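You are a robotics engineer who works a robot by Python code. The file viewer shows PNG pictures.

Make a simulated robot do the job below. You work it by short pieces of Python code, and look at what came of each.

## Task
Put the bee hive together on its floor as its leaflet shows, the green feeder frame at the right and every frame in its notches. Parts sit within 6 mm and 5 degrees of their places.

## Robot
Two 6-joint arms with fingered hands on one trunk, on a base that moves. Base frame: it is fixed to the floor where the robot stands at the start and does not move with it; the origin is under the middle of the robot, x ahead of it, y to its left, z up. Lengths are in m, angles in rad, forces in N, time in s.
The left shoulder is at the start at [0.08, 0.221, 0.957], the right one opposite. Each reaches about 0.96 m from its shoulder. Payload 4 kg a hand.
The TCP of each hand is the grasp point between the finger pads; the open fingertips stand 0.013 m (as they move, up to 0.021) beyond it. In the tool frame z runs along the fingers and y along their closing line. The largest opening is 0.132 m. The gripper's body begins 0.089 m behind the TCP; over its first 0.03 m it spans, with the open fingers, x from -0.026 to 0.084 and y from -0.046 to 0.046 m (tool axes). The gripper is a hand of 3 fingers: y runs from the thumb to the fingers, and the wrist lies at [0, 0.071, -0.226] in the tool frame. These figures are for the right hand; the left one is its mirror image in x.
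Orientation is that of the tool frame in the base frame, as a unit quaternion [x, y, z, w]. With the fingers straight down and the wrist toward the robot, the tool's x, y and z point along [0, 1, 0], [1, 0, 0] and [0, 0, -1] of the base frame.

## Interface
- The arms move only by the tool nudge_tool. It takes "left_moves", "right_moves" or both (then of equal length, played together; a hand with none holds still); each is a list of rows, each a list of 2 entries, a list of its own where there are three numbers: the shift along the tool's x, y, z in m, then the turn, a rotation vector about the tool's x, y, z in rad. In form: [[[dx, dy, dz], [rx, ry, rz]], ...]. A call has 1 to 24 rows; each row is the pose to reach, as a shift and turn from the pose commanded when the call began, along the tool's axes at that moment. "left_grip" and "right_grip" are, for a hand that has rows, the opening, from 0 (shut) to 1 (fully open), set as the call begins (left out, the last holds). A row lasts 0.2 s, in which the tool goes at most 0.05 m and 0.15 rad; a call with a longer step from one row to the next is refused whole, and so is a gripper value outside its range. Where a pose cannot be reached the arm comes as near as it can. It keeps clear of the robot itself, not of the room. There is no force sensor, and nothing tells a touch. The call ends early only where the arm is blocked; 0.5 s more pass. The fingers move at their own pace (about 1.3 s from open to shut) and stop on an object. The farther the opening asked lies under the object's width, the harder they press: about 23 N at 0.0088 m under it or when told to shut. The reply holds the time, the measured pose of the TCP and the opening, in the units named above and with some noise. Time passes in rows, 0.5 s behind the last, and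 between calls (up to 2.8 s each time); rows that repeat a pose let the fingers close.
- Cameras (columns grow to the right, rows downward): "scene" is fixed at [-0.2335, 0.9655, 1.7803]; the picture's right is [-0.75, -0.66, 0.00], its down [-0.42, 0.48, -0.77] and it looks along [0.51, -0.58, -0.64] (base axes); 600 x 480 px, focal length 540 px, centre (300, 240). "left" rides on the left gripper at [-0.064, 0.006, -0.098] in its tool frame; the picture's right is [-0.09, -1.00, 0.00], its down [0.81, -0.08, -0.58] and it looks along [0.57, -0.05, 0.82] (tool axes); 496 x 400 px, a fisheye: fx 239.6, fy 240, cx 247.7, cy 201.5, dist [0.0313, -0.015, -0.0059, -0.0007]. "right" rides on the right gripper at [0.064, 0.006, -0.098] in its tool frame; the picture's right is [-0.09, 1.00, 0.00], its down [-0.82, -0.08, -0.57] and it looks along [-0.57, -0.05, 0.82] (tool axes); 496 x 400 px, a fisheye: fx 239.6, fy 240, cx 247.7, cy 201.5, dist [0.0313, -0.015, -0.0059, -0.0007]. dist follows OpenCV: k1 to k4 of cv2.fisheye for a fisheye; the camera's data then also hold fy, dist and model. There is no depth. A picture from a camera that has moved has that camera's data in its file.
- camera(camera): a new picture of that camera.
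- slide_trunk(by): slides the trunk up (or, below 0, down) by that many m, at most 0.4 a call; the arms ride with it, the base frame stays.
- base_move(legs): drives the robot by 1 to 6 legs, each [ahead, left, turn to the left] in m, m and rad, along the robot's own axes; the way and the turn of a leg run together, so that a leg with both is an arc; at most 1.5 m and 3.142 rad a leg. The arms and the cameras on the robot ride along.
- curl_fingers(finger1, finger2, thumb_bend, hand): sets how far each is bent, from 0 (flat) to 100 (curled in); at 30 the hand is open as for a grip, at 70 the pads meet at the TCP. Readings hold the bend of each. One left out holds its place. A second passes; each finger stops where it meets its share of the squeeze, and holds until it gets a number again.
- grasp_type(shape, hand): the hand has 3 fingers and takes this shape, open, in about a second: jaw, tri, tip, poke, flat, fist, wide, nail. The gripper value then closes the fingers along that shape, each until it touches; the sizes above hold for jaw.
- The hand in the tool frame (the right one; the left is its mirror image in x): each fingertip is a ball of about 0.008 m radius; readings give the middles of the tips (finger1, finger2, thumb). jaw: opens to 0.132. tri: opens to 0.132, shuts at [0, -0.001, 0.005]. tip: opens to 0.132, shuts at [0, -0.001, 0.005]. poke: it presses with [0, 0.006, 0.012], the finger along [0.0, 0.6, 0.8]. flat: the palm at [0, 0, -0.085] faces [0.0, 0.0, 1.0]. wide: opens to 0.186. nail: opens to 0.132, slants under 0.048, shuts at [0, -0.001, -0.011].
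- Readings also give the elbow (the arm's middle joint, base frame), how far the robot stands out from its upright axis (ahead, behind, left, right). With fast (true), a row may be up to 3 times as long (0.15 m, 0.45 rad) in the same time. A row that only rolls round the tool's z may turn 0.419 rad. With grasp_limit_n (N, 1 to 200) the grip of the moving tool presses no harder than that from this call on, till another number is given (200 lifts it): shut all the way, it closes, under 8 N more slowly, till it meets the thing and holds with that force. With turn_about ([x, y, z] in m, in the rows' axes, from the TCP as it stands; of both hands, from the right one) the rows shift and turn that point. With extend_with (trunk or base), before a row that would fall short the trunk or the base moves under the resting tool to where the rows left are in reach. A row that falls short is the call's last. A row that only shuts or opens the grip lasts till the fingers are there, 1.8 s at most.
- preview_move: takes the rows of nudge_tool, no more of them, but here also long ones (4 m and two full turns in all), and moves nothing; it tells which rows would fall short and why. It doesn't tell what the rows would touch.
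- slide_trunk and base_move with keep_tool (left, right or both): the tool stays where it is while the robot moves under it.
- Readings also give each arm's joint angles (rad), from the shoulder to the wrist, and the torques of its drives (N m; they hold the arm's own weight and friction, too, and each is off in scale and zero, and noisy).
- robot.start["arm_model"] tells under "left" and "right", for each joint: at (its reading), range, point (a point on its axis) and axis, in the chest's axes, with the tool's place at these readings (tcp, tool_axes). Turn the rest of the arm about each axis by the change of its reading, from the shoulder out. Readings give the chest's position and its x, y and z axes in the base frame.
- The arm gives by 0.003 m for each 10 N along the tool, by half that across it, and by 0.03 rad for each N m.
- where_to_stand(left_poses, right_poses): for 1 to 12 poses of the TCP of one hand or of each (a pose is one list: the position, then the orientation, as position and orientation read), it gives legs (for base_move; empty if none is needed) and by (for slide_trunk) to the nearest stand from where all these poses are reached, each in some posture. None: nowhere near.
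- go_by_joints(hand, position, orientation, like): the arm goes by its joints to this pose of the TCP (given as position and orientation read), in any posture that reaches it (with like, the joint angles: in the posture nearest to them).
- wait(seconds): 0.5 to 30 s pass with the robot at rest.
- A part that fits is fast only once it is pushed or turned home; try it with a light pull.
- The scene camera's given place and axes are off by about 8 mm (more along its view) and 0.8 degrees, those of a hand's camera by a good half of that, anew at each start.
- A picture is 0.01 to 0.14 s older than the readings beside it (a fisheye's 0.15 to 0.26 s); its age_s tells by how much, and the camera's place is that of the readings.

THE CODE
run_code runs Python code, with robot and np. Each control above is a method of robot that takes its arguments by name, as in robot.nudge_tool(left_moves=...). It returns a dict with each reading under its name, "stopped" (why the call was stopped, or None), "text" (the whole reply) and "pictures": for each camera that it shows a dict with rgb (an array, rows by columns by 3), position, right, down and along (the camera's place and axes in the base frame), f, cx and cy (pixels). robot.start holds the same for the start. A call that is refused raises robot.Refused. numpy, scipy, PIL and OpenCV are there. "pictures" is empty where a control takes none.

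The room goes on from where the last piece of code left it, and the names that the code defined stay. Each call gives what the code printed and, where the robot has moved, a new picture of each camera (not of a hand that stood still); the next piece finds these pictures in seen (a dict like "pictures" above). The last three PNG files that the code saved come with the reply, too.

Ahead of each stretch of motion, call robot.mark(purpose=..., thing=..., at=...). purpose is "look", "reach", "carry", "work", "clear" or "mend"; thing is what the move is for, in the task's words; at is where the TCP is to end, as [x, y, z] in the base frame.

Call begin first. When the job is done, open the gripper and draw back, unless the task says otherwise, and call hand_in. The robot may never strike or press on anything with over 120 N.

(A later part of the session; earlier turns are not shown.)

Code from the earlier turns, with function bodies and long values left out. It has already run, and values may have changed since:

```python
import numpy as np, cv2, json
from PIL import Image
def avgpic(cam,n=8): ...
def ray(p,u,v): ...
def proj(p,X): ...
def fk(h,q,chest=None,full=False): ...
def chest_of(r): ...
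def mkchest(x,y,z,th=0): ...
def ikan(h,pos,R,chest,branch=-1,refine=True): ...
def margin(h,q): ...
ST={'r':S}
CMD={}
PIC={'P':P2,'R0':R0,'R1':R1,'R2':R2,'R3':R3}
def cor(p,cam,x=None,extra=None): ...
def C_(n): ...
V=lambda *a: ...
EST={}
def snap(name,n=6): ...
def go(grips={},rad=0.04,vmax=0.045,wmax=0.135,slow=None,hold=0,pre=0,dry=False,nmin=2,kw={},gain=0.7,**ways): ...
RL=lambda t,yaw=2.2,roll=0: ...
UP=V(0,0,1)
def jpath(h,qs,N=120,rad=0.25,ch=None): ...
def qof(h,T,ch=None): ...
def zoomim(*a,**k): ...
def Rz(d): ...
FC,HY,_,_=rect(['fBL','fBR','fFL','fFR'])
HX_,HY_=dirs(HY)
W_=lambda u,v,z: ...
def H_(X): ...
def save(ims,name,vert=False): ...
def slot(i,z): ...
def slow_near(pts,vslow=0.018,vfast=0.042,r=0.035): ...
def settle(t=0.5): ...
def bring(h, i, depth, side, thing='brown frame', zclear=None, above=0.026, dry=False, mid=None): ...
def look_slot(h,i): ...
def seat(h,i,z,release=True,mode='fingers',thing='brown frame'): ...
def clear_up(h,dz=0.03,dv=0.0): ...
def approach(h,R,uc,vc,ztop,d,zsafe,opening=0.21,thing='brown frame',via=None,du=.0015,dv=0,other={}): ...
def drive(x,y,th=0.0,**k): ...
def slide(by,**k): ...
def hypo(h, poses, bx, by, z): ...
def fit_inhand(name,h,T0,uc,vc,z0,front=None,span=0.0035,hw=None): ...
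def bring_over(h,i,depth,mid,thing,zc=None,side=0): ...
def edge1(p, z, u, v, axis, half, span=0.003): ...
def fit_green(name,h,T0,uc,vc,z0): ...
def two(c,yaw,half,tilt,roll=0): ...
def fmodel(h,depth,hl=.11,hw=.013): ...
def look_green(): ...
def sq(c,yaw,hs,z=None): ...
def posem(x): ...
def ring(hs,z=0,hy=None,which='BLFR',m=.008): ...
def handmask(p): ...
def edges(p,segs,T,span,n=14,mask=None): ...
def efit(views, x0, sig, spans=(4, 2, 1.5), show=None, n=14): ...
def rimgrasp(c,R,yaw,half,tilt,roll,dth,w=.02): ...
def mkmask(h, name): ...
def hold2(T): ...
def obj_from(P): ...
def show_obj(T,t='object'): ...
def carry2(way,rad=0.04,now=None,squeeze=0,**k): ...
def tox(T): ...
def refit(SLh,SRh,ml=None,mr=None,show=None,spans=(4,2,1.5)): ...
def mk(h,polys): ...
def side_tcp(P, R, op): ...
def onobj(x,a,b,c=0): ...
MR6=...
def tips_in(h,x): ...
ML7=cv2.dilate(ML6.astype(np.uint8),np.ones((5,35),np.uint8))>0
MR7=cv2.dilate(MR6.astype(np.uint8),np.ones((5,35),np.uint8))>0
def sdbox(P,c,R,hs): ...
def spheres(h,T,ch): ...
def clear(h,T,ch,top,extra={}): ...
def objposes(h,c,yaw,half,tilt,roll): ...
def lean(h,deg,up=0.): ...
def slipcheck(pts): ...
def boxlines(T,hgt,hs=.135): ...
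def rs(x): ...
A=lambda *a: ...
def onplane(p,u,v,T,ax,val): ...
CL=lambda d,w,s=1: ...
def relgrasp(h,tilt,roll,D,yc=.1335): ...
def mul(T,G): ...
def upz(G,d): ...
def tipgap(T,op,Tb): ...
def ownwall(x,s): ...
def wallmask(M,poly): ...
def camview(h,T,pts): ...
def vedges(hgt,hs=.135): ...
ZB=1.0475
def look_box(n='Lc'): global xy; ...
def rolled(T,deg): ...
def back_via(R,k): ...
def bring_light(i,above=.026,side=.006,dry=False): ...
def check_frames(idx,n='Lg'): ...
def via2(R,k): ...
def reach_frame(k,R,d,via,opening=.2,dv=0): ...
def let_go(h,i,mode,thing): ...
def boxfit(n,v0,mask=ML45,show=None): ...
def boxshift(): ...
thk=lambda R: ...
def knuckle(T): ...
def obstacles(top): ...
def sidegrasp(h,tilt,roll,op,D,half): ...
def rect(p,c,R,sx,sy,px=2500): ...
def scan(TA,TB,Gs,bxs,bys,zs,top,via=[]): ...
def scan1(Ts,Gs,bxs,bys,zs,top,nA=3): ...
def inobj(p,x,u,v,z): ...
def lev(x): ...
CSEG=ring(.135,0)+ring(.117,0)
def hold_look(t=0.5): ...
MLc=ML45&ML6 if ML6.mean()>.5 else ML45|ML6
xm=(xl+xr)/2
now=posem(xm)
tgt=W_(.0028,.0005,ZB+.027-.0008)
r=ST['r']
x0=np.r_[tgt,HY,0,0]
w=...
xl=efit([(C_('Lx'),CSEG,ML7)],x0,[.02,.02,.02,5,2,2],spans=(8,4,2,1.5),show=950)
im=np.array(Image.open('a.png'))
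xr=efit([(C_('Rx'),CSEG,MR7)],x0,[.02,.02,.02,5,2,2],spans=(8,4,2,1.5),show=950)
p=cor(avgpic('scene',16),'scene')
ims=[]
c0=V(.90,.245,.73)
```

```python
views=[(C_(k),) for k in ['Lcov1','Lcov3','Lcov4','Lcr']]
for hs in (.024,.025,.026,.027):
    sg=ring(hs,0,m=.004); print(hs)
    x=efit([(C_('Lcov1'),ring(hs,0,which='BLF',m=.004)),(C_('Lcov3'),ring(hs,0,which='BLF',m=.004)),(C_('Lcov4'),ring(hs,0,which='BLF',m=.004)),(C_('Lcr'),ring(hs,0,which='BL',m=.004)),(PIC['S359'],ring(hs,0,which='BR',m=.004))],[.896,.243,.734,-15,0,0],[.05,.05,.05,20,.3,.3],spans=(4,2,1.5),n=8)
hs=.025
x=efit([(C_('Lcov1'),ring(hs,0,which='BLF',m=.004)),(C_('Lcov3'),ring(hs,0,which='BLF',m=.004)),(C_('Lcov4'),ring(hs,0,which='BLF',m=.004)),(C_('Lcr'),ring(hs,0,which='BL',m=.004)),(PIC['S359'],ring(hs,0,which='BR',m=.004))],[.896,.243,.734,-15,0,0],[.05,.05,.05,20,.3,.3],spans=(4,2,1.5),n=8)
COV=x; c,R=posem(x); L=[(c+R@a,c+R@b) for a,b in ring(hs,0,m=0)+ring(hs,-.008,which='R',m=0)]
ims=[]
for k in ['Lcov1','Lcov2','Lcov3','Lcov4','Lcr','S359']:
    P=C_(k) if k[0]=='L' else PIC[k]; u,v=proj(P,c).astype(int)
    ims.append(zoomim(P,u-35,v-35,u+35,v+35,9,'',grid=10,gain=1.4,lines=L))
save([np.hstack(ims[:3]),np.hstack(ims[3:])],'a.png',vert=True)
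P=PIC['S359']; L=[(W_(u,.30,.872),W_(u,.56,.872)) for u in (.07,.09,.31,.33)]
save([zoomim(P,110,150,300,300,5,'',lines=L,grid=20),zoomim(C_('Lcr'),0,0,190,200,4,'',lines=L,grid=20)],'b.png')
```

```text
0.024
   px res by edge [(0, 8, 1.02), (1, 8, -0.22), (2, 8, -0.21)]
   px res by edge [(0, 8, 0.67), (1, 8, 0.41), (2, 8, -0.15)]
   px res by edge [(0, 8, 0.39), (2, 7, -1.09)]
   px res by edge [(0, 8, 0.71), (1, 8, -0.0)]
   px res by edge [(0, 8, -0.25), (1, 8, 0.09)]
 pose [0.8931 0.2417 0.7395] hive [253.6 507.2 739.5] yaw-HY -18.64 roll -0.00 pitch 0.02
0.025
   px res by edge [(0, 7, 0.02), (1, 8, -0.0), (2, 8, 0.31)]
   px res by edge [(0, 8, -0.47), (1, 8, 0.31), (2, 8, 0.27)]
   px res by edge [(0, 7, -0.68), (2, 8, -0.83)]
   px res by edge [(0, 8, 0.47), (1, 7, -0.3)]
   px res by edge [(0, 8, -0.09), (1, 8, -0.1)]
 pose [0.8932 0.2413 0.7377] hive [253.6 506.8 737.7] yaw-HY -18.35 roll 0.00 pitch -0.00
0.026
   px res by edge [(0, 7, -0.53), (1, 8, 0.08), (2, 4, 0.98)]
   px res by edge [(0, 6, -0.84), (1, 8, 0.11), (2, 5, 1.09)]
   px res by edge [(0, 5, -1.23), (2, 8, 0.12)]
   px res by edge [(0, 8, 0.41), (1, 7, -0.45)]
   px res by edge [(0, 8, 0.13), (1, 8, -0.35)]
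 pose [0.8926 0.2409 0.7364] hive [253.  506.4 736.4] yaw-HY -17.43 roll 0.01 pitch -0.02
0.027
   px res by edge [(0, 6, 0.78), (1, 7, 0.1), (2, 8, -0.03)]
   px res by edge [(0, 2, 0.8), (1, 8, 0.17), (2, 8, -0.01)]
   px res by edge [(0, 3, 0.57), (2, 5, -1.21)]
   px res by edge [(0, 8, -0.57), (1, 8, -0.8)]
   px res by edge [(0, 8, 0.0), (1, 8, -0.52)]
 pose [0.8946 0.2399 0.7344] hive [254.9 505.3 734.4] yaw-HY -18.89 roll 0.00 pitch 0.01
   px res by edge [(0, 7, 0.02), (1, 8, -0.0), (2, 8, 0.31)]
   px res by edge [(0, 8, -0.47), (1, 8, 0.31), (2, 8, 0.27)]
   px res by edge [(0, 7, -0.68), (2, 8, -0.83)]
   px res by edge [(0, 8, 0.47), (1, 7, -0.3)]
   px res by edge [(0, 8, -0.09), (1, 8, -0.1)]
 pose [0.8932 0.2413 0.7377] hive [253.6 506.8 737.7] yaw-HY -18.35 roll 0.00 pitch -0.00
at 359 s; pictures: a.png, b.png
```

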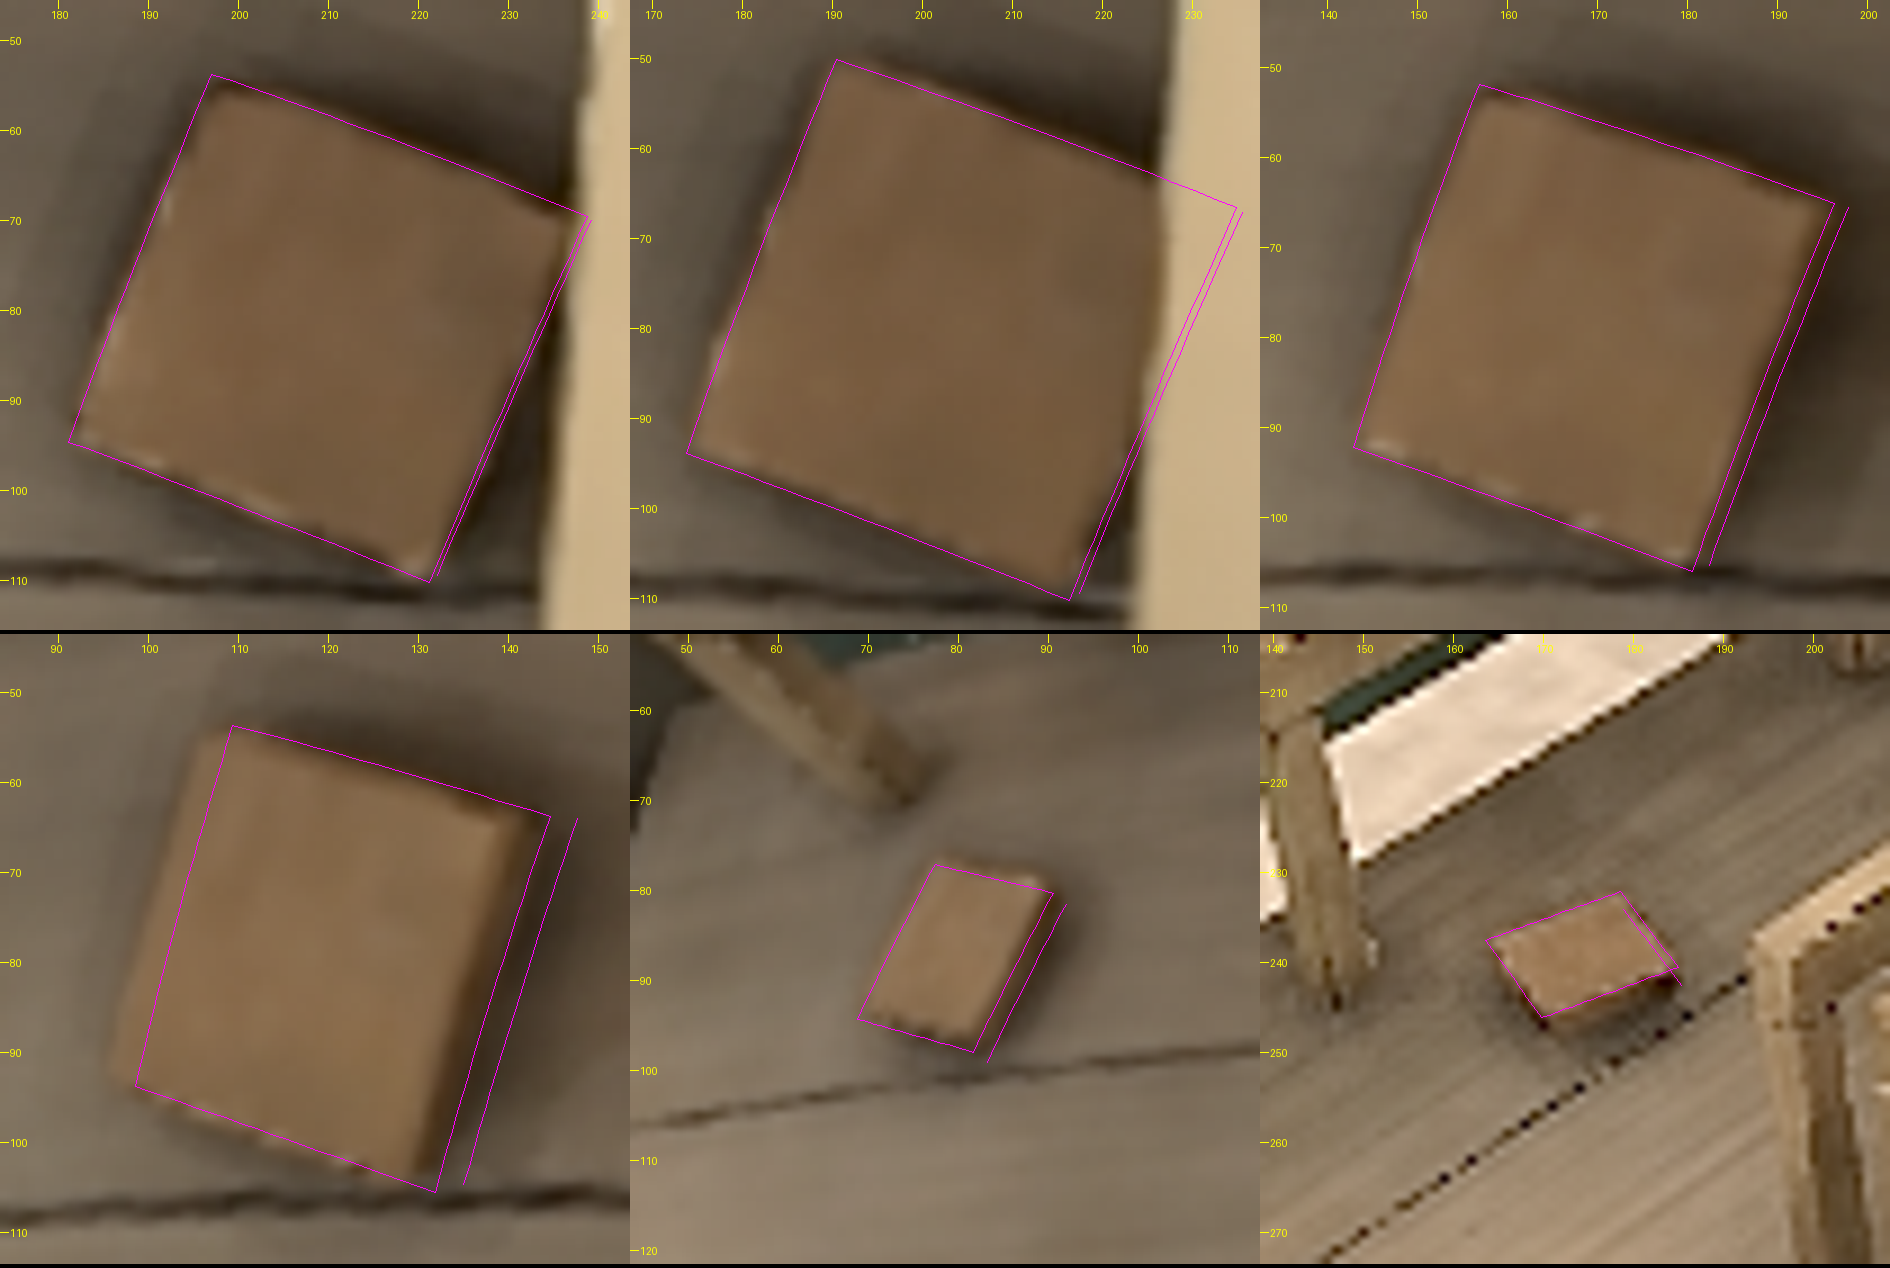

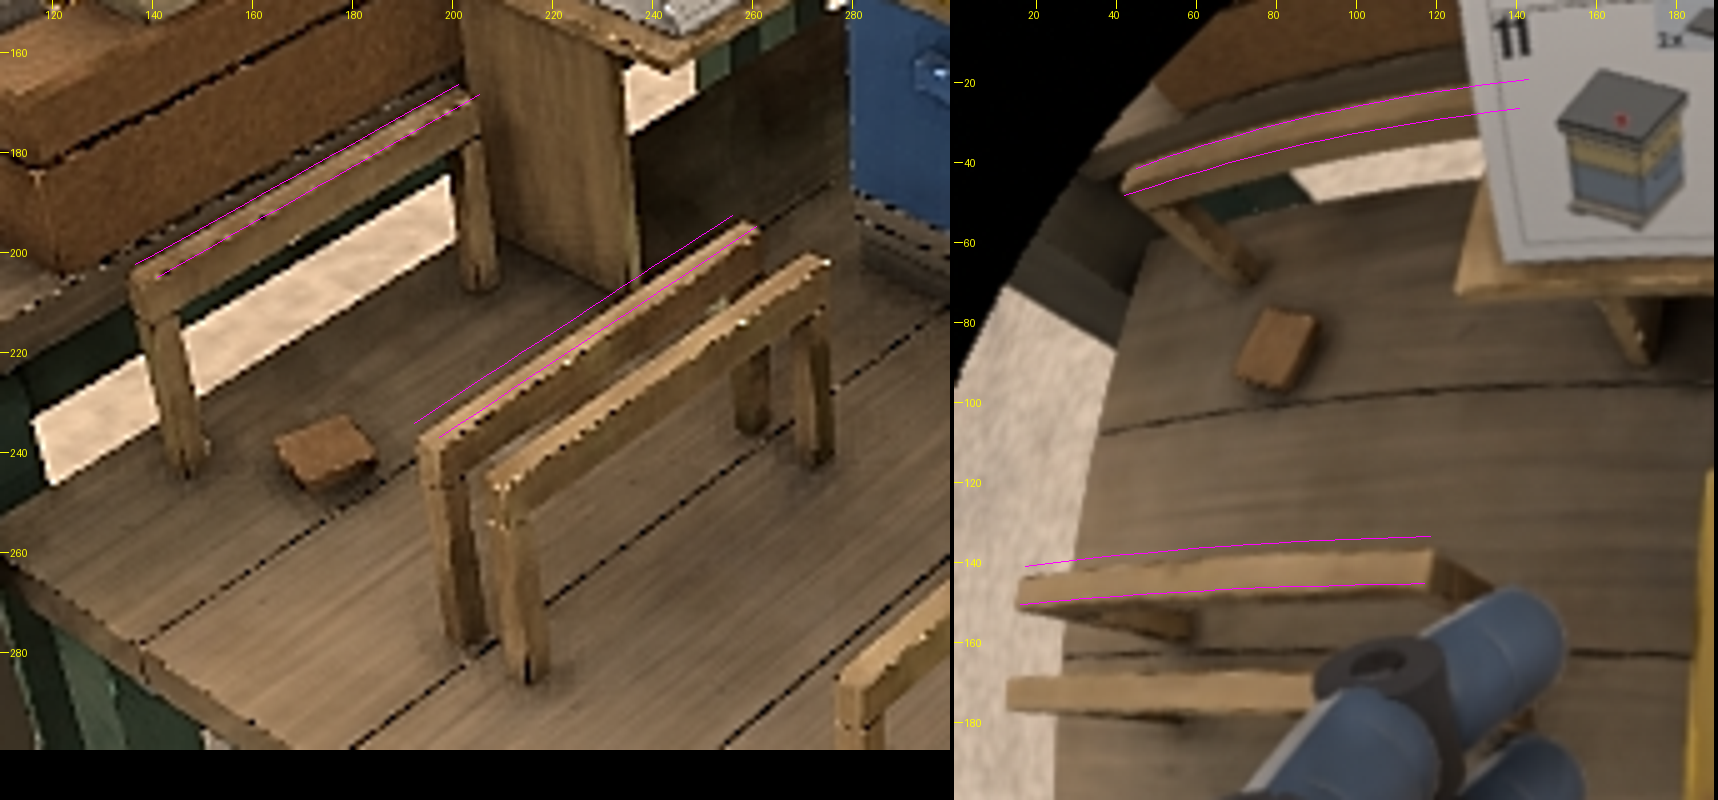

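```python
RH=Rz(HY)
RACK={'rear':(W_(.3205,.4325,.8585),RH,V(.009,.135,.0145)),'post':(W_(.3205,.557,.79),RH,V(.009,.009,.07)),'front':(W_(.073,.4325,.8585),RH,V(.009,.135,.0145)),'b2':(W_(.025,.4325,.8585),RH,V(.009,.135,.0145)),'b1':(W_(-.215,.4325,.8585),RH,V(.009,.135,.0145))}
ZC=1.075; PCOV=V(.8932,.2413,.7385); PH=W_(.0032,.0006,ZC-.016+.012)
for yaw in (73.5,163.5,-106.5):
    T=(PCOV,RL(0,yaw,0)); res=[]
    for bx in (.10,.15,.2,.25,.29):
        for by in (-.3,-.2,-.1,0):
            for z in np.arange(1.2,1.58,.04):
                ch=mkchest(bx,by,z); c=clear('left',T,ch,ZC,RACK)
                if c is None: continue
                m=min(c['m'],(c['q4']-.45)*.6,*[c[k]*10 for k in c if k not in('m','q4','rear','post')])
                res.append((round(float(m),2),bx,by,round(float(z),2),c['rear'],c['post'],c['m'],c['q4']))
    ok=[r for r in res if r[0]>.2]
    print(yaw,len(ok),sorted(ok,key=lambda r:np.hypot(r[1]-.09,r[2]+.45)+1.5*(1.577-r[3]))[:6])
    if ok:
        r=sorted(ok,key=lambda r:np.hypot(r[1]-.09,r[2]+.45)+1.5*(1.577-r[3]))[0]; print('   ',qof('left',T,mkchest(*r[1:4])).round(2))
for yaw in (2,92,182,-88):
    print(yaw,[ (None if q is None else (q.round(2),round(margin('left',q),2))) for q in [ikan('left',PH+UP*dz,RL(0,yaw,0),mkchest(.09,-.45,1.577),-1) for dz in (0,.05)]])
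```

```text
73.5 28 [(0.28, 0.29, -0.2, 1.4, 0.013, 0.013, 0.88, 0.91), (0.28, 0.29, -0.1, 1.44, 0.013, 0.013, 0.77, 0.92), (0.26, 0.25, -0.2, 1.36, 0.013, 0.013, 0.83, 0.88), (0.29, 0.29, -0.3, 1.32, 0.013, 0.013, 0.89, 0.94), (0.38, 0.29, -0.2, 1.36, 0.013, 0.013, 0.82, 1.09), (0.28, 0.25, -0.1, 1.4, 0.013, 0.013, 0.68, 0.91)]
    [ 0.49  0.43  0.    0.91  0.61 -0.9   2.09]
163.5 16 [(0.23, 0.29, -0.2, 1.4, 0.013, 0.026, 0.81, 0.84), (0.32, 0.29, -0.3, 1.32, 0.013, 0.026, 0.84, 0.98), (0.35, 0.29, -0.2, 1.36, 0.013, 0.026, 0.88, 1.03), (0.26, 0.25, -0.3, 1.28, 0.013, 0.026, 0.85, 0.89), (0.31, 0.29, -0.1, 1.4, 0.013, 0.026, 0.85, 0.97), (0.31, 0.25, -0.2, 1.32, 0.013, 0.026, 0.83, 0.97)]
    [ 0.29  0.48  0.    0.84 -0.69 -1.01 -1.87]
-106.5 0 []
2 [(array([ 0.06,  0.31,  0.  ,  1.55,  0.73, -1.81,  1.75]), np.float64(0.2)), (array([ 0.06,  0.35,  0.  ,  1.65,  0.75, -1.91,  1.84]), np.float64(0.1))]
92 [(array([-0.11,  0.14,  0.  ,  1.79, -0.1 , -1.23, -3.  ]), np.float64(0.0)), (array([-0.11,  0.18,  0.  ,  1.89, -0.09, -1.37, -3.01]), np.float64(-0.01))]
182 [(array([-0.22,  0.36,  0.  ,  1.48, -0.73, -1.95, -1.55]), np.float64(0.06)), (array([-0.22,  0.39,  0.  ,  1.58, -0.77, -2.04, -1.65]), np.float64(-0.04))]
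-88 [(array([-0.07,  0.52,  0.  ,  1.22,  0.11, -2.44,  0.16]), np.float64(-0.44)), (array([-0.07,  0.54,  0.  ,  1.34,  0.13, -2.58,  0.19]), np.float64(-0.57))]
at 359 s; pictures: none, as the robot has not moved
```

```python
TPK=(PCOV,RL(0,73.5,0)); TPL=(PH,RL(0,HY+.2,0)); res=[]
for bx in (.2,.25,.29):
    for by in (-.3,-.25,-.2,-.15,-.1,-.05):
        for z in np.arange(1.3,1.5,.02):
            ch=mkchest(bx,by,z); cs=[clear('left',TPK,ch,ZC,RACK),clear('left',TPL,ch,ZC-.03),clear('left',(TPL[0]+UP*.055,TPL[1]),ch,ZC)]
            if any(c is None for c in cs): continue
            m=min(min(c['m'],(c['q4']-.45)*.6,*[c[k]*10 for k in c if k not in('m','q4','rear','post')]) for c in cs)
            res.append((round(float(m),2),bx,by,round(float(z),2),[c['m'] for c in cs],cs[0]['q4'],cs[1]['hive']))
for r in sorted(res)[::-1][:8]: print(r)
for st in [(.29,-.1,1.44),(.29,-.15,1.42)]:
    ch=mkchest(*st)
    for q1 in (.5,.7,.9,1.1):
        q=np.array([q1,.05,0,1.95,-2.45,1.55,-2.0]); T=fk('right',q,ch); print(st,q1,T[0].round(3),clear('right',T,ch,ZC))
```

```text
(0.25, 0.29, -0.05, 1.46, [0.68, 0.35, 0.28], 0.87, 0.083)
(0.24, 0.29, -0.05, 1.44, [0.62, 0.33, 0.24], 0.99, 0.072)
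(0.22, 0.25, -0.05, 1.42, [0.6, 0.33, 0.22], 0.87, 0.065)
(0.21, 0.29, -0.1, 1.46, [0.76, 0.35, 0.21], 0.8, 0.068)
(0.19, 0.29, -0.05, 1.42, [0.57, 0.32, 0.19], 1.09, 0.061)
(0.18, 0.25, -0.05, 1.44, [0.67, 0.38, 0.26], 0.75, 0.075)
(0.18, 0.25, -0.05, 1.4, [0.55, 0.29, 0.18], 0.98, 0.055)
(0.18, 0.2, -0.05, 1.38, [0.56, 0.28, 0.18], 0.76, 0.054)
(0.29, -0.1, 1.44) 0.5 [ 0.855 -0.502  0.994] {'hive': -0.051, 'cleat': 0.034, 'leaflet': 0.063, 'shelf': 0.097, 'm': 0.42, 'q4': 1.95}
(0.29, -0.1, 1.44) 0.7 [ 0.81  -0.595  0.994] {'hive': -0.027, 'cleat': 0.053, 'leaflet': 0.13, 'shelf': 0.141, 'm': 0.42, 'q4': 1.95}
(0.29, -0.1, 1.44) 0.9 [ 0.747 -0.677  0.993] {'hive': 0.007, 'cleat': 0.077, 'leaflet': 0.208, 'shelf': 0.21, 'm': 0.42, 'q4': 1.95}
(0.29, -0.1, 1.44) 1.1 [ 0.668 -0.745  0.993] {'hive': 0.039, 'cleat': 0.108, 'leaflet': 0.289, 'shelf': 0.287, 'm': 0.42, 'q4': 1.95}
(0.29, -0.15, 1.42) 0.5 [ 0.855 -0.552  0.974] {'hive': -0.021, 'cleat': 0.03, 'leaflet': 0.078, 'shelf': 0.097, 'm': 0.42, 'q4': 1.95}
(0.29, -0.15, 1.42) 0.7 [ 0.81  -0.645  0.974] {'hive': 0.009, 'cleat': 0.057, 'leaflet': 0.155, 'shelf': 0.161, 'm': 0.42, 'q4': 1.95}
(0.29, -0.15, 1.42) 0.9 [ 0.747 -0.727  0.973] {'hive': 0.036, 'cleat': 0.089, 'leaflet': 0.237, 'shelf': 0.238, 'm': 0.42, 'q4': 1.95}
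(0.29, -0.15, 1.42) 1.1 [ 0.668 -0.795  0.973] {'hive': 0.059, 'cleat': 0.121, 'leaflet': 0.318, 'shelf': 0.317, 'm': 0.42, 'q4': 1.95}
at 359 s; pictures: none, as the robot has not moved
```

```python
SP=(.29,-.2,1.387); ch=chest_of(ST['r']); b=np.array(ST['r']['robot x, y, heading'])
QPK=np.array([.85,.12,0,1.95,-2.45,1.6,-1.95])
Tl=(PCOV-HX_*.035+V(0,0,.93-PCOV[2])-V(SP[0]-b[0],SP[1]-b[1],SP[2]-ch[0][2]),RL(0,73.5,0)); ql=qof('left',Tl); print(Tl[0],ql.round(2))
paths={'left':jpath('left',[np.array(ST['r']['left_joint angles']),ql]),'right':jpath('right',[np.array(ST['r']['right_joint angles']),QPK])}
rows=go(**paths,dry=True)
for i in range(0,len(rows['left']),2): print(i,rows['left'][i][0].round(3),rows['right'][i][0].round(3),clear('left',rows['left'][i],ch,ZC)['hive'],clear('right',rows['right'][i],ch,ZC)['hive'])
for t in (0,.5,1):
  for z in ((1.577,) if t<1 else (1.577,1.48,SP[2])):
    c=mkchest(b[0]+t*(SP[0]-b[0]),b[1]+t*(SP[1]-b[1]),z)
    print(t,z,fk('right',QPK,c)[0].round(3),clear('right',fk('right',QPK,c),c,ZC),'\n      ',fk('left',ql,c)[0].round(3),clear('left',fk('left',ql,c),c,ZC,RACK))
print(clear('left',TPK,mkchest(*SP),ZC,RACK),clear('left',TPL,mkchest(SP[0],SP[1],1.577),ZC-.03),qof('left',TPL,mkchest(SP[0],SP[1],1.577)).round(2))
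```

```text
[ 0.6585 -0.0097  1.1201] [ 0.52  0.34  0.    1.67  0.48 -1.49  2.42]
 check left min margin 0.34 at 0/18 lowest elbow [ 0.2169 -0.2114  1.2041]
 check right min margin 0.25 at 0/18 lowest elbow [ 0.2252 -0.7336  1.2093]
rows 18 every row is in reach
0 [ 0.648 -0.163  1.12 ] [ 0.669 -0.399  1.122] 0.096 0.106
2 [ 0.65  -0.143  1.114] [ 0.697 -0.466  1.125] 0.095 0.118
4 [ 0.652 -0.121  1.11 ] [ 0.718 -0.548  1.129] 0.095 0.159
6 [ 0.652 -0.099  1.107] [ 0.727 -0.632  1.133] 0.099 0.217
8 [ 0.652 -0.079  1.106] [ 0.723 -0.716  1.137] 0.106 0.282
10 [ 0.653 -0.061  1.107] [ 0.707 -0.798  1.141] 0.115 0.333
12 [ 0.653 -0.043  1.11 ] [ 0.677 -0.877  1.146] 0.128 0.361
14 [ 0.655 -0.027  1.114] [ 0.636 -0.95   1.151] 0.142 0.379
16 [ 0.658 -0.013  1.119] [ 0.591 -1.008  1.156] 0.149 0.391
0 1.577 [ 0.576 -1.021  1.158] {'hive': 0.395, 'cleat': 0.452, 'leaflet': 0.624, 'shelf': 0.627, 'm': 0.41, 'q4': 1.95} 
       [ 0.659 -0.01   1.122] {'hive': 0.151, 'cleat': 0.196, 'leaflet': 0.245, 'shelf': 0.282, 'rear': 0.426, 'post': 0.488, 'front': 0.324, 'b2': 0.32, 'b1': 0.33, 'm': 0.52, 'q4': 1.67}
0.5 1.577 [ 0.676 -0.896  1.158] {'hive': 0.246, 'cleat': 0.311, 'leaflet': 0.475, 'shelf': 0.491, 'm': 0.41, 'q4': 1.95} 
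       [0.759 0.115 1.122] {'hive': 0.161, 'cleat': 0.22, 'leaflet': 0.199, 'shelf': 0.273, 'rear': 0.368, 'post': 0.395, 'front': 0.32, 'b2': 0.327, 'b1': 0.298, 'm': 0.52, 'q4': 1.67}
1 1.577 [ 0.775 -0.771  1.158] {'hive': 0.117, 'cleat': 0.193, 'leaflet': 0.327, 'shelf': 0.372, 'm': 0.41, 'q4': 1.95} 
       [0.859 0.24  1.122] {'hive': 0.223, 'cleat': 0.251, 'leaflet': 0.237, 'shelf': 0.332, 'rear': 0.33, 'post': 0.345, 'front': 0.326, 'b2': 0.317, 'b1': 0.302, 'm': 0.52, 'q4': 1.67}
1 1.48 [ 0.775 -0.771  1.061] {'hive': 0.065, 'cleat': 0.132, 'leaflet': 0.292, 'shelf': 0.309, 'm': 0.41, 'q4': 1.95} 
       [0.859 0.24  1.025] {'hive': 0.183, 'cleat': 0.197, 'leaflet': 0.22, 'shelf': 0.263, 'rear': 0.237, 'post': 0.252, 'front': 0.234, 'b2': 0.221, 'b1': 0.207, 'm': 0.52, 'q4': 1.67}
1 1.387 [ 0.775 -0.771  0.968] {'hive': 0.06, 'cleat': 0.106, 'leaflet': 0.262, 'shelf': 0.265, 'm': 0.41, 'q4': 1.95} 
       [0.859 0.24  0.932] {'hive': 0.169, 'cleat': 0.171, 'leaflet': 0.213, 'shelf': 0.215, 'rear': 0.152, 'post': 0.166, 'front': 0.148, 'b2': 0.13, 'b1': 0.119, 'm': 0.52, 'q4': 1.67}
{'hive': 0.175, 'cleat': 0.173, 'leaflet': 0.197, 'shelf': 0.177, 'rear': 0.013, 'post': 0.013, 'front': 0.061, 'b2': 0.068, 'b1': 0.143, 'm': 0.88, 'q4': 0.98} {'hive': 0.096, 'cleat': 0.118, 'leaflet': 0.185, 'shelf': 0.224, 'm': 0.53, 'q4': 1.97} [-0.66 -0.01  0.    1.97  0.52 -1.48  2.35]
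at 359 s; pictures: scene
```

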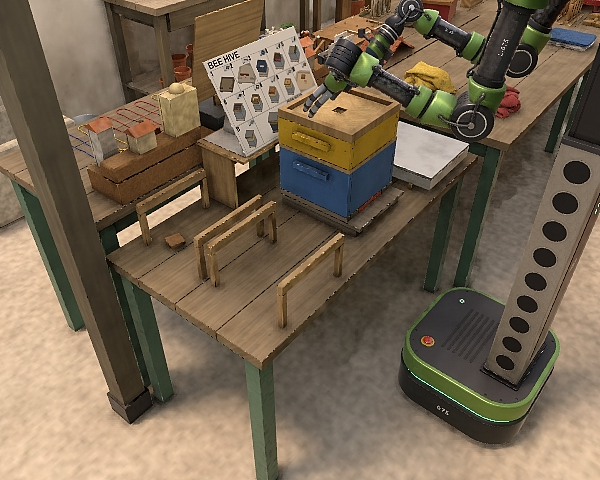

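```python
robot.mark(purpose='reach',thing='cover for the crown board hole',at=[float(v) for v in PCOV.round(3)])
go(**paths,grips={'left':.5})
drive(.288,-.204)
slide(-.19)
snap('Lv1')
P=C_('Lv1'); c,R=posem(COV); L=[(c+R@a,c+R@b_) for a,b_ in ring(.025,0,m=0)]+[(W_(u,.30,z),W_(u,.565,z)) for u,z in ((.3115,.872),(.3115,.845),(.328,.872))]
save([zoomim(P,0,0,496,400,3,'',lines=L,grid=20)],'a.png'); print(EST['left'][0])
```

```text
t 363.5 rows 18 stopped None chest z 1.5778
   left [ 0.6604 -0.0109  1.1212] err mm [ 1.9 -1.2  1.1] deg [0.02 0.09 0.02] w 0.0655 q [ 0.51  0.33  0.    1.68  0.48 -1.49  2.43]
   right [ 0.5766 -1.0219  1.1571] err mm [-2.5 -1.  -0.4] deg [ 0.17 -0.35 -0.01] w 0.0939 q [ 0.86  0.11  0.    1.96 -2.44  1.6  -1.96]
base [0.2861, -0.2007, 0.007] stopped None []
chest [0.2884, -0.2031, 1.3895] stopped None []
[0.8552 0.2401 0.9314]
at 370 s; pictures: scene, right, left, a.png
```

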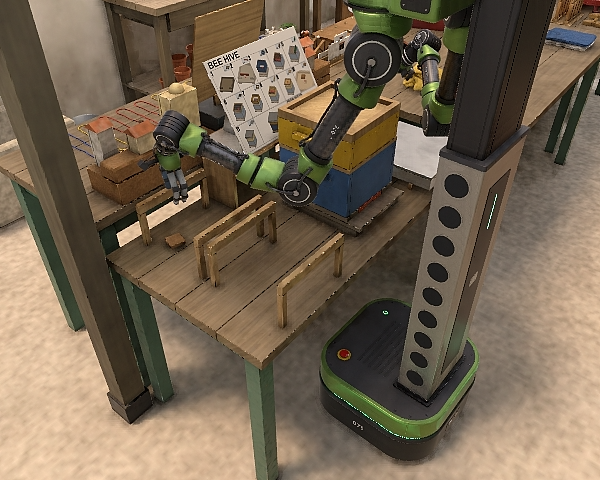

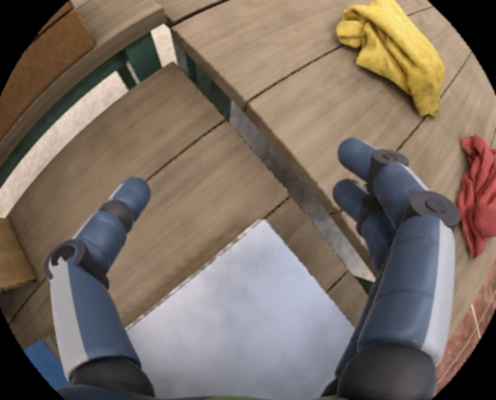

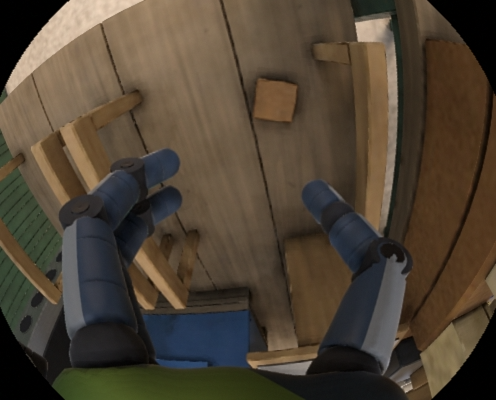

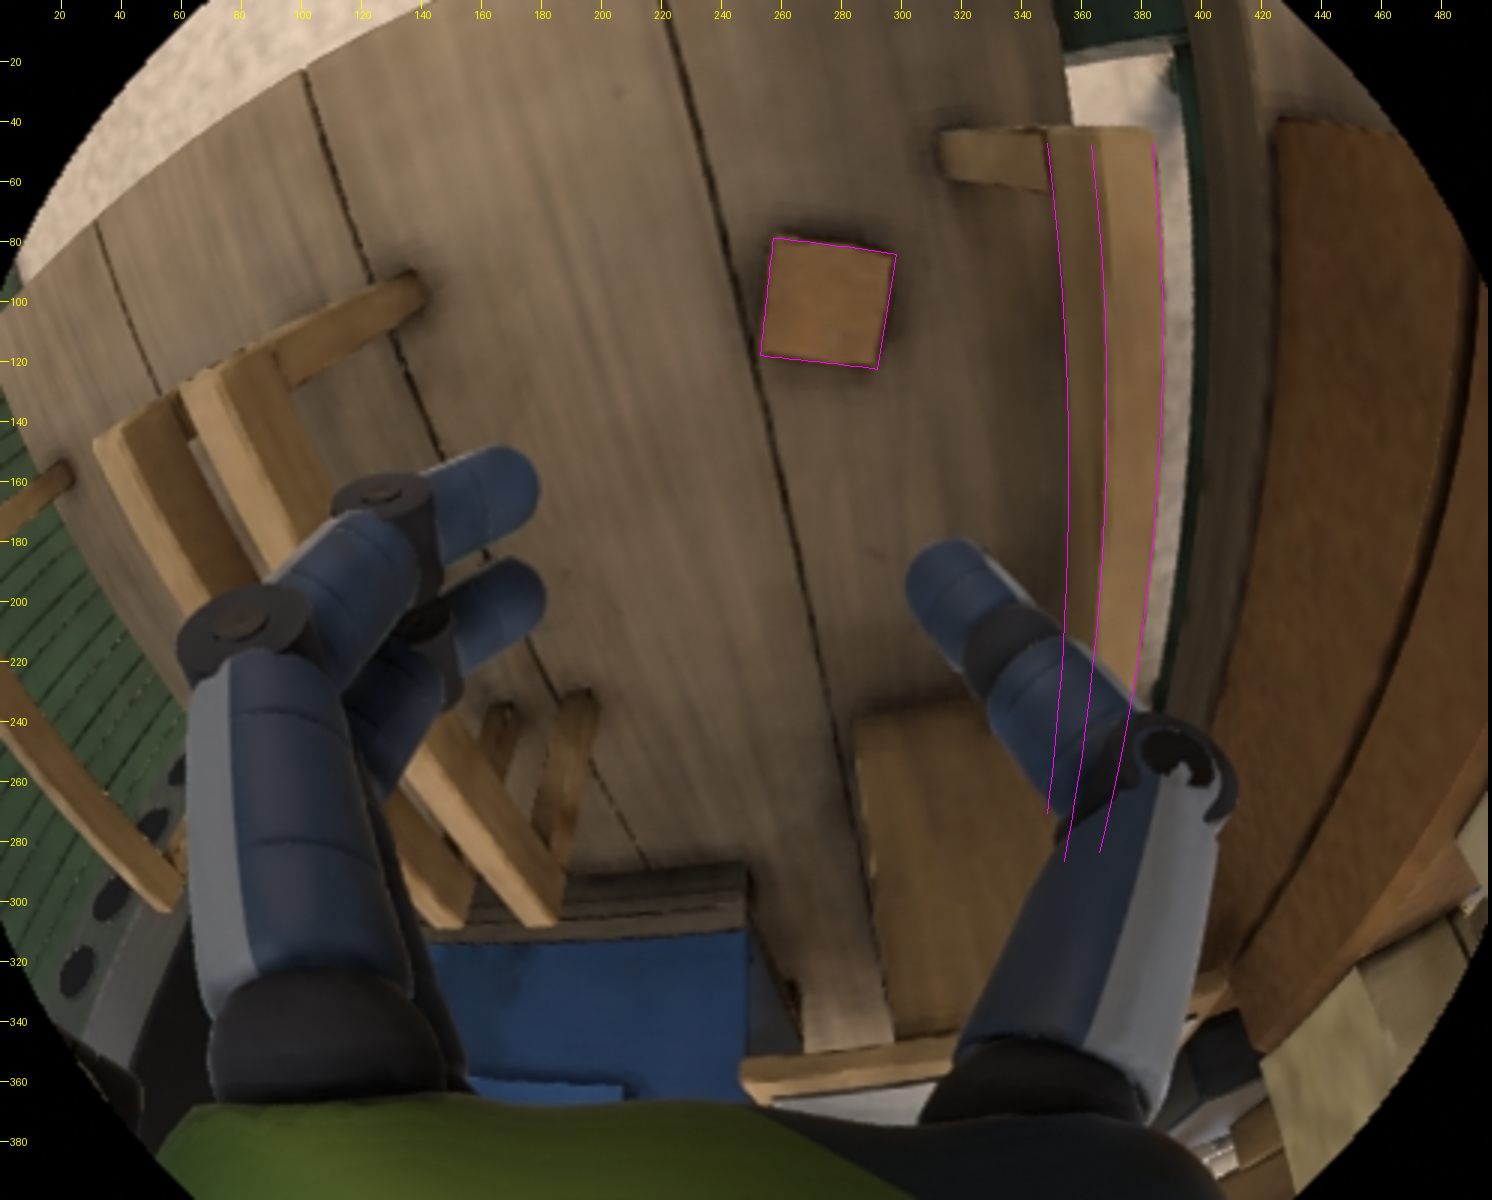

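```python
def intool(P,h,u,v,xt):
    p,R=EST[h]; o,d=ray(P,u,v); o=R.T@(o-p); d=R.T@d; return o+d*(xt-o[0])/d[0]
print([intool(P,'left',*uv).round(4) for uv in [(412,262,-.006),(412,262,0),(392,255,-.011),(385,373,-.005),(318,195,0)]])
x=efit([(P,ring(.025,0,m=.004))],COV,[.05,.05,.002,20,.3,.3],spans=(3,2,1.5),n=10)
Rg=RL(0,x[3]+90,0); Pg=V(x[0],x[1],.7385)
way=[(Pg-HX_*.035+UP*.075,Rg),(Pg-HX_*.004+UP*.024,Rg)]
rows=go(left=way,rad=.03,vmax=.03,slow=slow_near([way[-1][0]],.012,.035),dry=True)
for p_,R_ in rows['left']:
    k=np.array([p_+R_@V(0,y,z) for y,z in ((-.041,.004),(-.052,-.012),(-.06,-.035),(-.045,-.085))]); print((H_(p_)*1000).round(),(sdbox(k,*RACK['rear'])-.011).round(3),clear('left',(p_,R_),chest_of(ST['r']),ZC,RACK)['rear'])
```

```text
[array([-0.006 , -0.0707, -0.0508]), array([ 0.    , -0.078 , -0.0457]), array([-0.011 , -0.0563, -0.0512]), array([-0.005 , -0.0404, -0.0919]), array([ 0.    , -0.042 ,  0.0035])]
   px res by edge [(0, 10, -0.18), (1, 10, -0.06), (2, 10, 0.06), (3, 10, 0.09)]
 pose [0.8931 0.2415 0.7342] hive [253.5 507.  734.2] yaw-HY -19.05 roll 0.00 pitch 0.00
 check left min margin 0.56 at 0/8 lowest elbow [0.4926 0.0908 1.0433]
rows 8 every row is in reach
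[216. 507. 916.] [0.057 0.06  0.076 0.127] 0.139
[217. 507. 886.] [0.046 0.041 0.05  0.1  ] 0.114
[217. 507. 854.] [0.044 0.034 0.029 0.072] 0.088
[220. 507. 822.] [0.047 0.032 0.023 0.048] 0.064
[229. 507. 797.] [0.056 0.037 0.017 0.03 ] 0.043
[239. 507. 780.] [0.065 0.046 0.022 0.019] 0.028
[246. 507. 768.] [0.074 0.055 0.031 0.012] 0.019
[249. 507. 763.] [0.078 0.06  0.036 0.008] 0.016
at 370 s; pictures: scene
```

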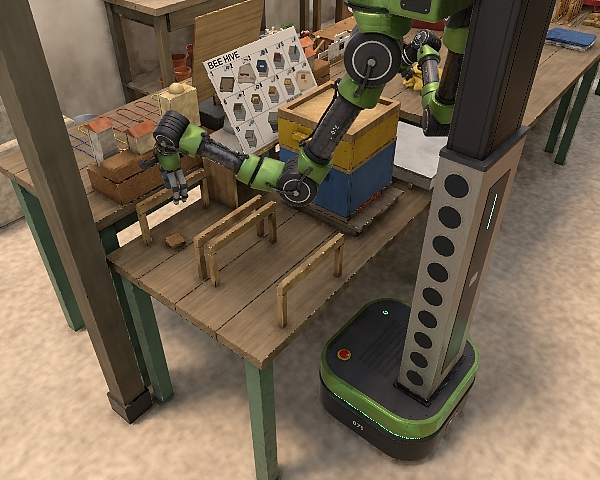

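```python
way=[(Pg-HX_*.036+UP*.07,Rg),(Pg-HX_*.008+UP*.024,Rg)]
go(left=way,rad=.03,vmax=.03,slow=slow_near([way[-1][0]],.012,.035))
settle(); snap('Lv2',10)
for hs in (.024,.025):
    x=efit([(C_('Lv1'),ring(hs,0,m=.004)),(C_('Lv2'),ring(hs,0,m=.004))],x,[.05,.05,.05,20,.3,.3],spans=(6,3,2,1.5),n=10)
P=C_('Lv2'); c,R=posem(x); L=[(c+R@a,c+R@b_) for a,b_ in ring(.025,0,m=0)+ring(.025,-.008,m=0)]
save([zoomim(P,160,70,380,260,6,'',lines=L,grid=20,gain=1.5)],'a.png'); print(tips_in('left',x))
```

```text
t 371.5 rows 8 stopped None chest z 1.3894
   left [0.8851 0.241  0.7628] err mm [ 0.  -0.3  0.3] deg [-0.02  0.25  0.22] w 0.0655 q [ 0.48  0.38  0.    1.11  0.56 -1.03  2.18]
   px res by edge [(0, 10, 0.32), (1, 10, -0.15), (2, 10, -0.14), (3, 10, 0.69)]
   px res by edge [(0, 10, -0.51), (1, 10, -0.07), (2, 9, 0.12), (3, 10, 0.19)]
 pose [0.8924 0.2433 0.7408] hive [252.9 508.8 740.8] yaw-HY -19.31 roll -0.05 pitch 0.01
   px res by edge [(0, 10, -0.14), (1, 10, -0.75), (2, 9, 0.45), (3, 9, -0.68)]
   px res by edge [(0, 9, -1.08), (1, 10, 0.19), (2, 10, -0.03), (3, 10, -0.02)]
 pose [0.8924 0.2411 0.7365] hive [252.8 506.6 736.5] yaw-HY -19.31 roll -0.01 pitch 0.02
[[-48.0, 9.0, 21.7], [-47.8, -14.4, 21.6], [35.3, -2.5, 21.5]]
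at 372 s; pictures: scene, left, a.png
```

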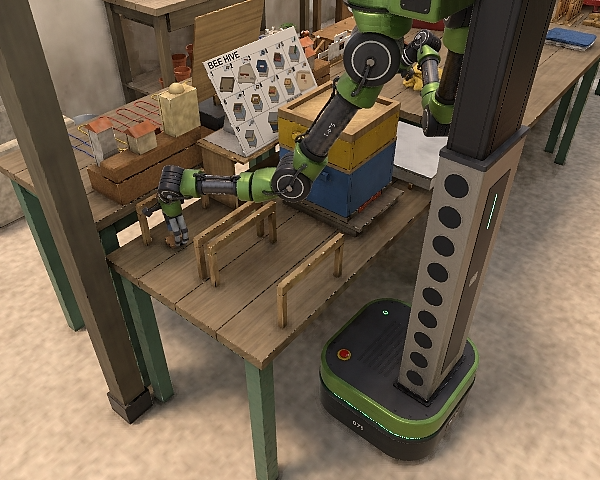

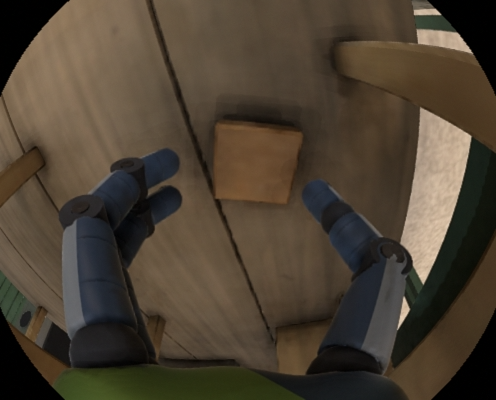

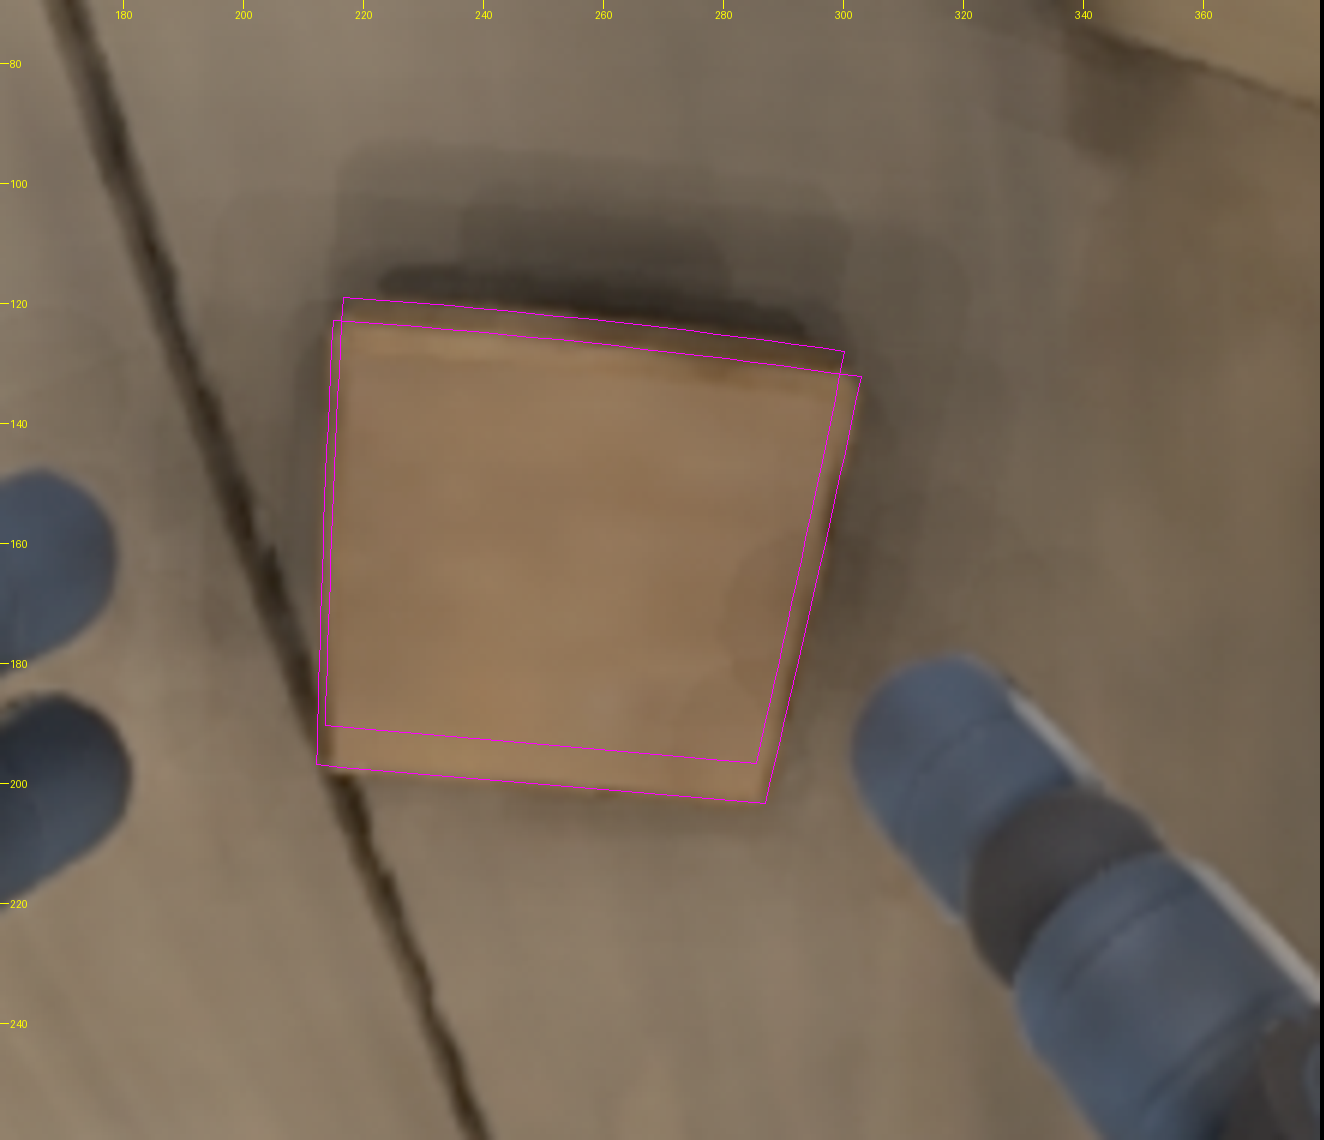

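```python
def stretch(P,box,s,lines=None,lo=1,hi=99.5):
    Q=dict(P); im=P['rgb'].astype(float); sub=im[box[1]:box[3],box[0]:box[2]]; a,b_=np.percentile(sub,[lo,hi]); Q['rgb']=np.clip((im-a)/(b_-a)*255,0,255).astype(np.uint8)
    return zoomim(Q,*box,s,'',lines=lines,grid=10)
save([stretch(C_('Lv2'),(200,105,312,212),9),stretch(C_('Lv1'),(245,70,305,130),16)],'a.png')
ims=[]
for k in ['Lcov4','Lcr','Lx']:
    try:
        P_=C_(k); u,v=proj(P_,c).astype(int); w=32 if k=='Lcov4' else 18; ims.append(stretch(P_,(u-w,v-w,u+w,v+w),300/w))
    except Exception as e: print(e)
save(ims,'b.png')
```

```text
at 372 s; pictures: a.png, b.png
```

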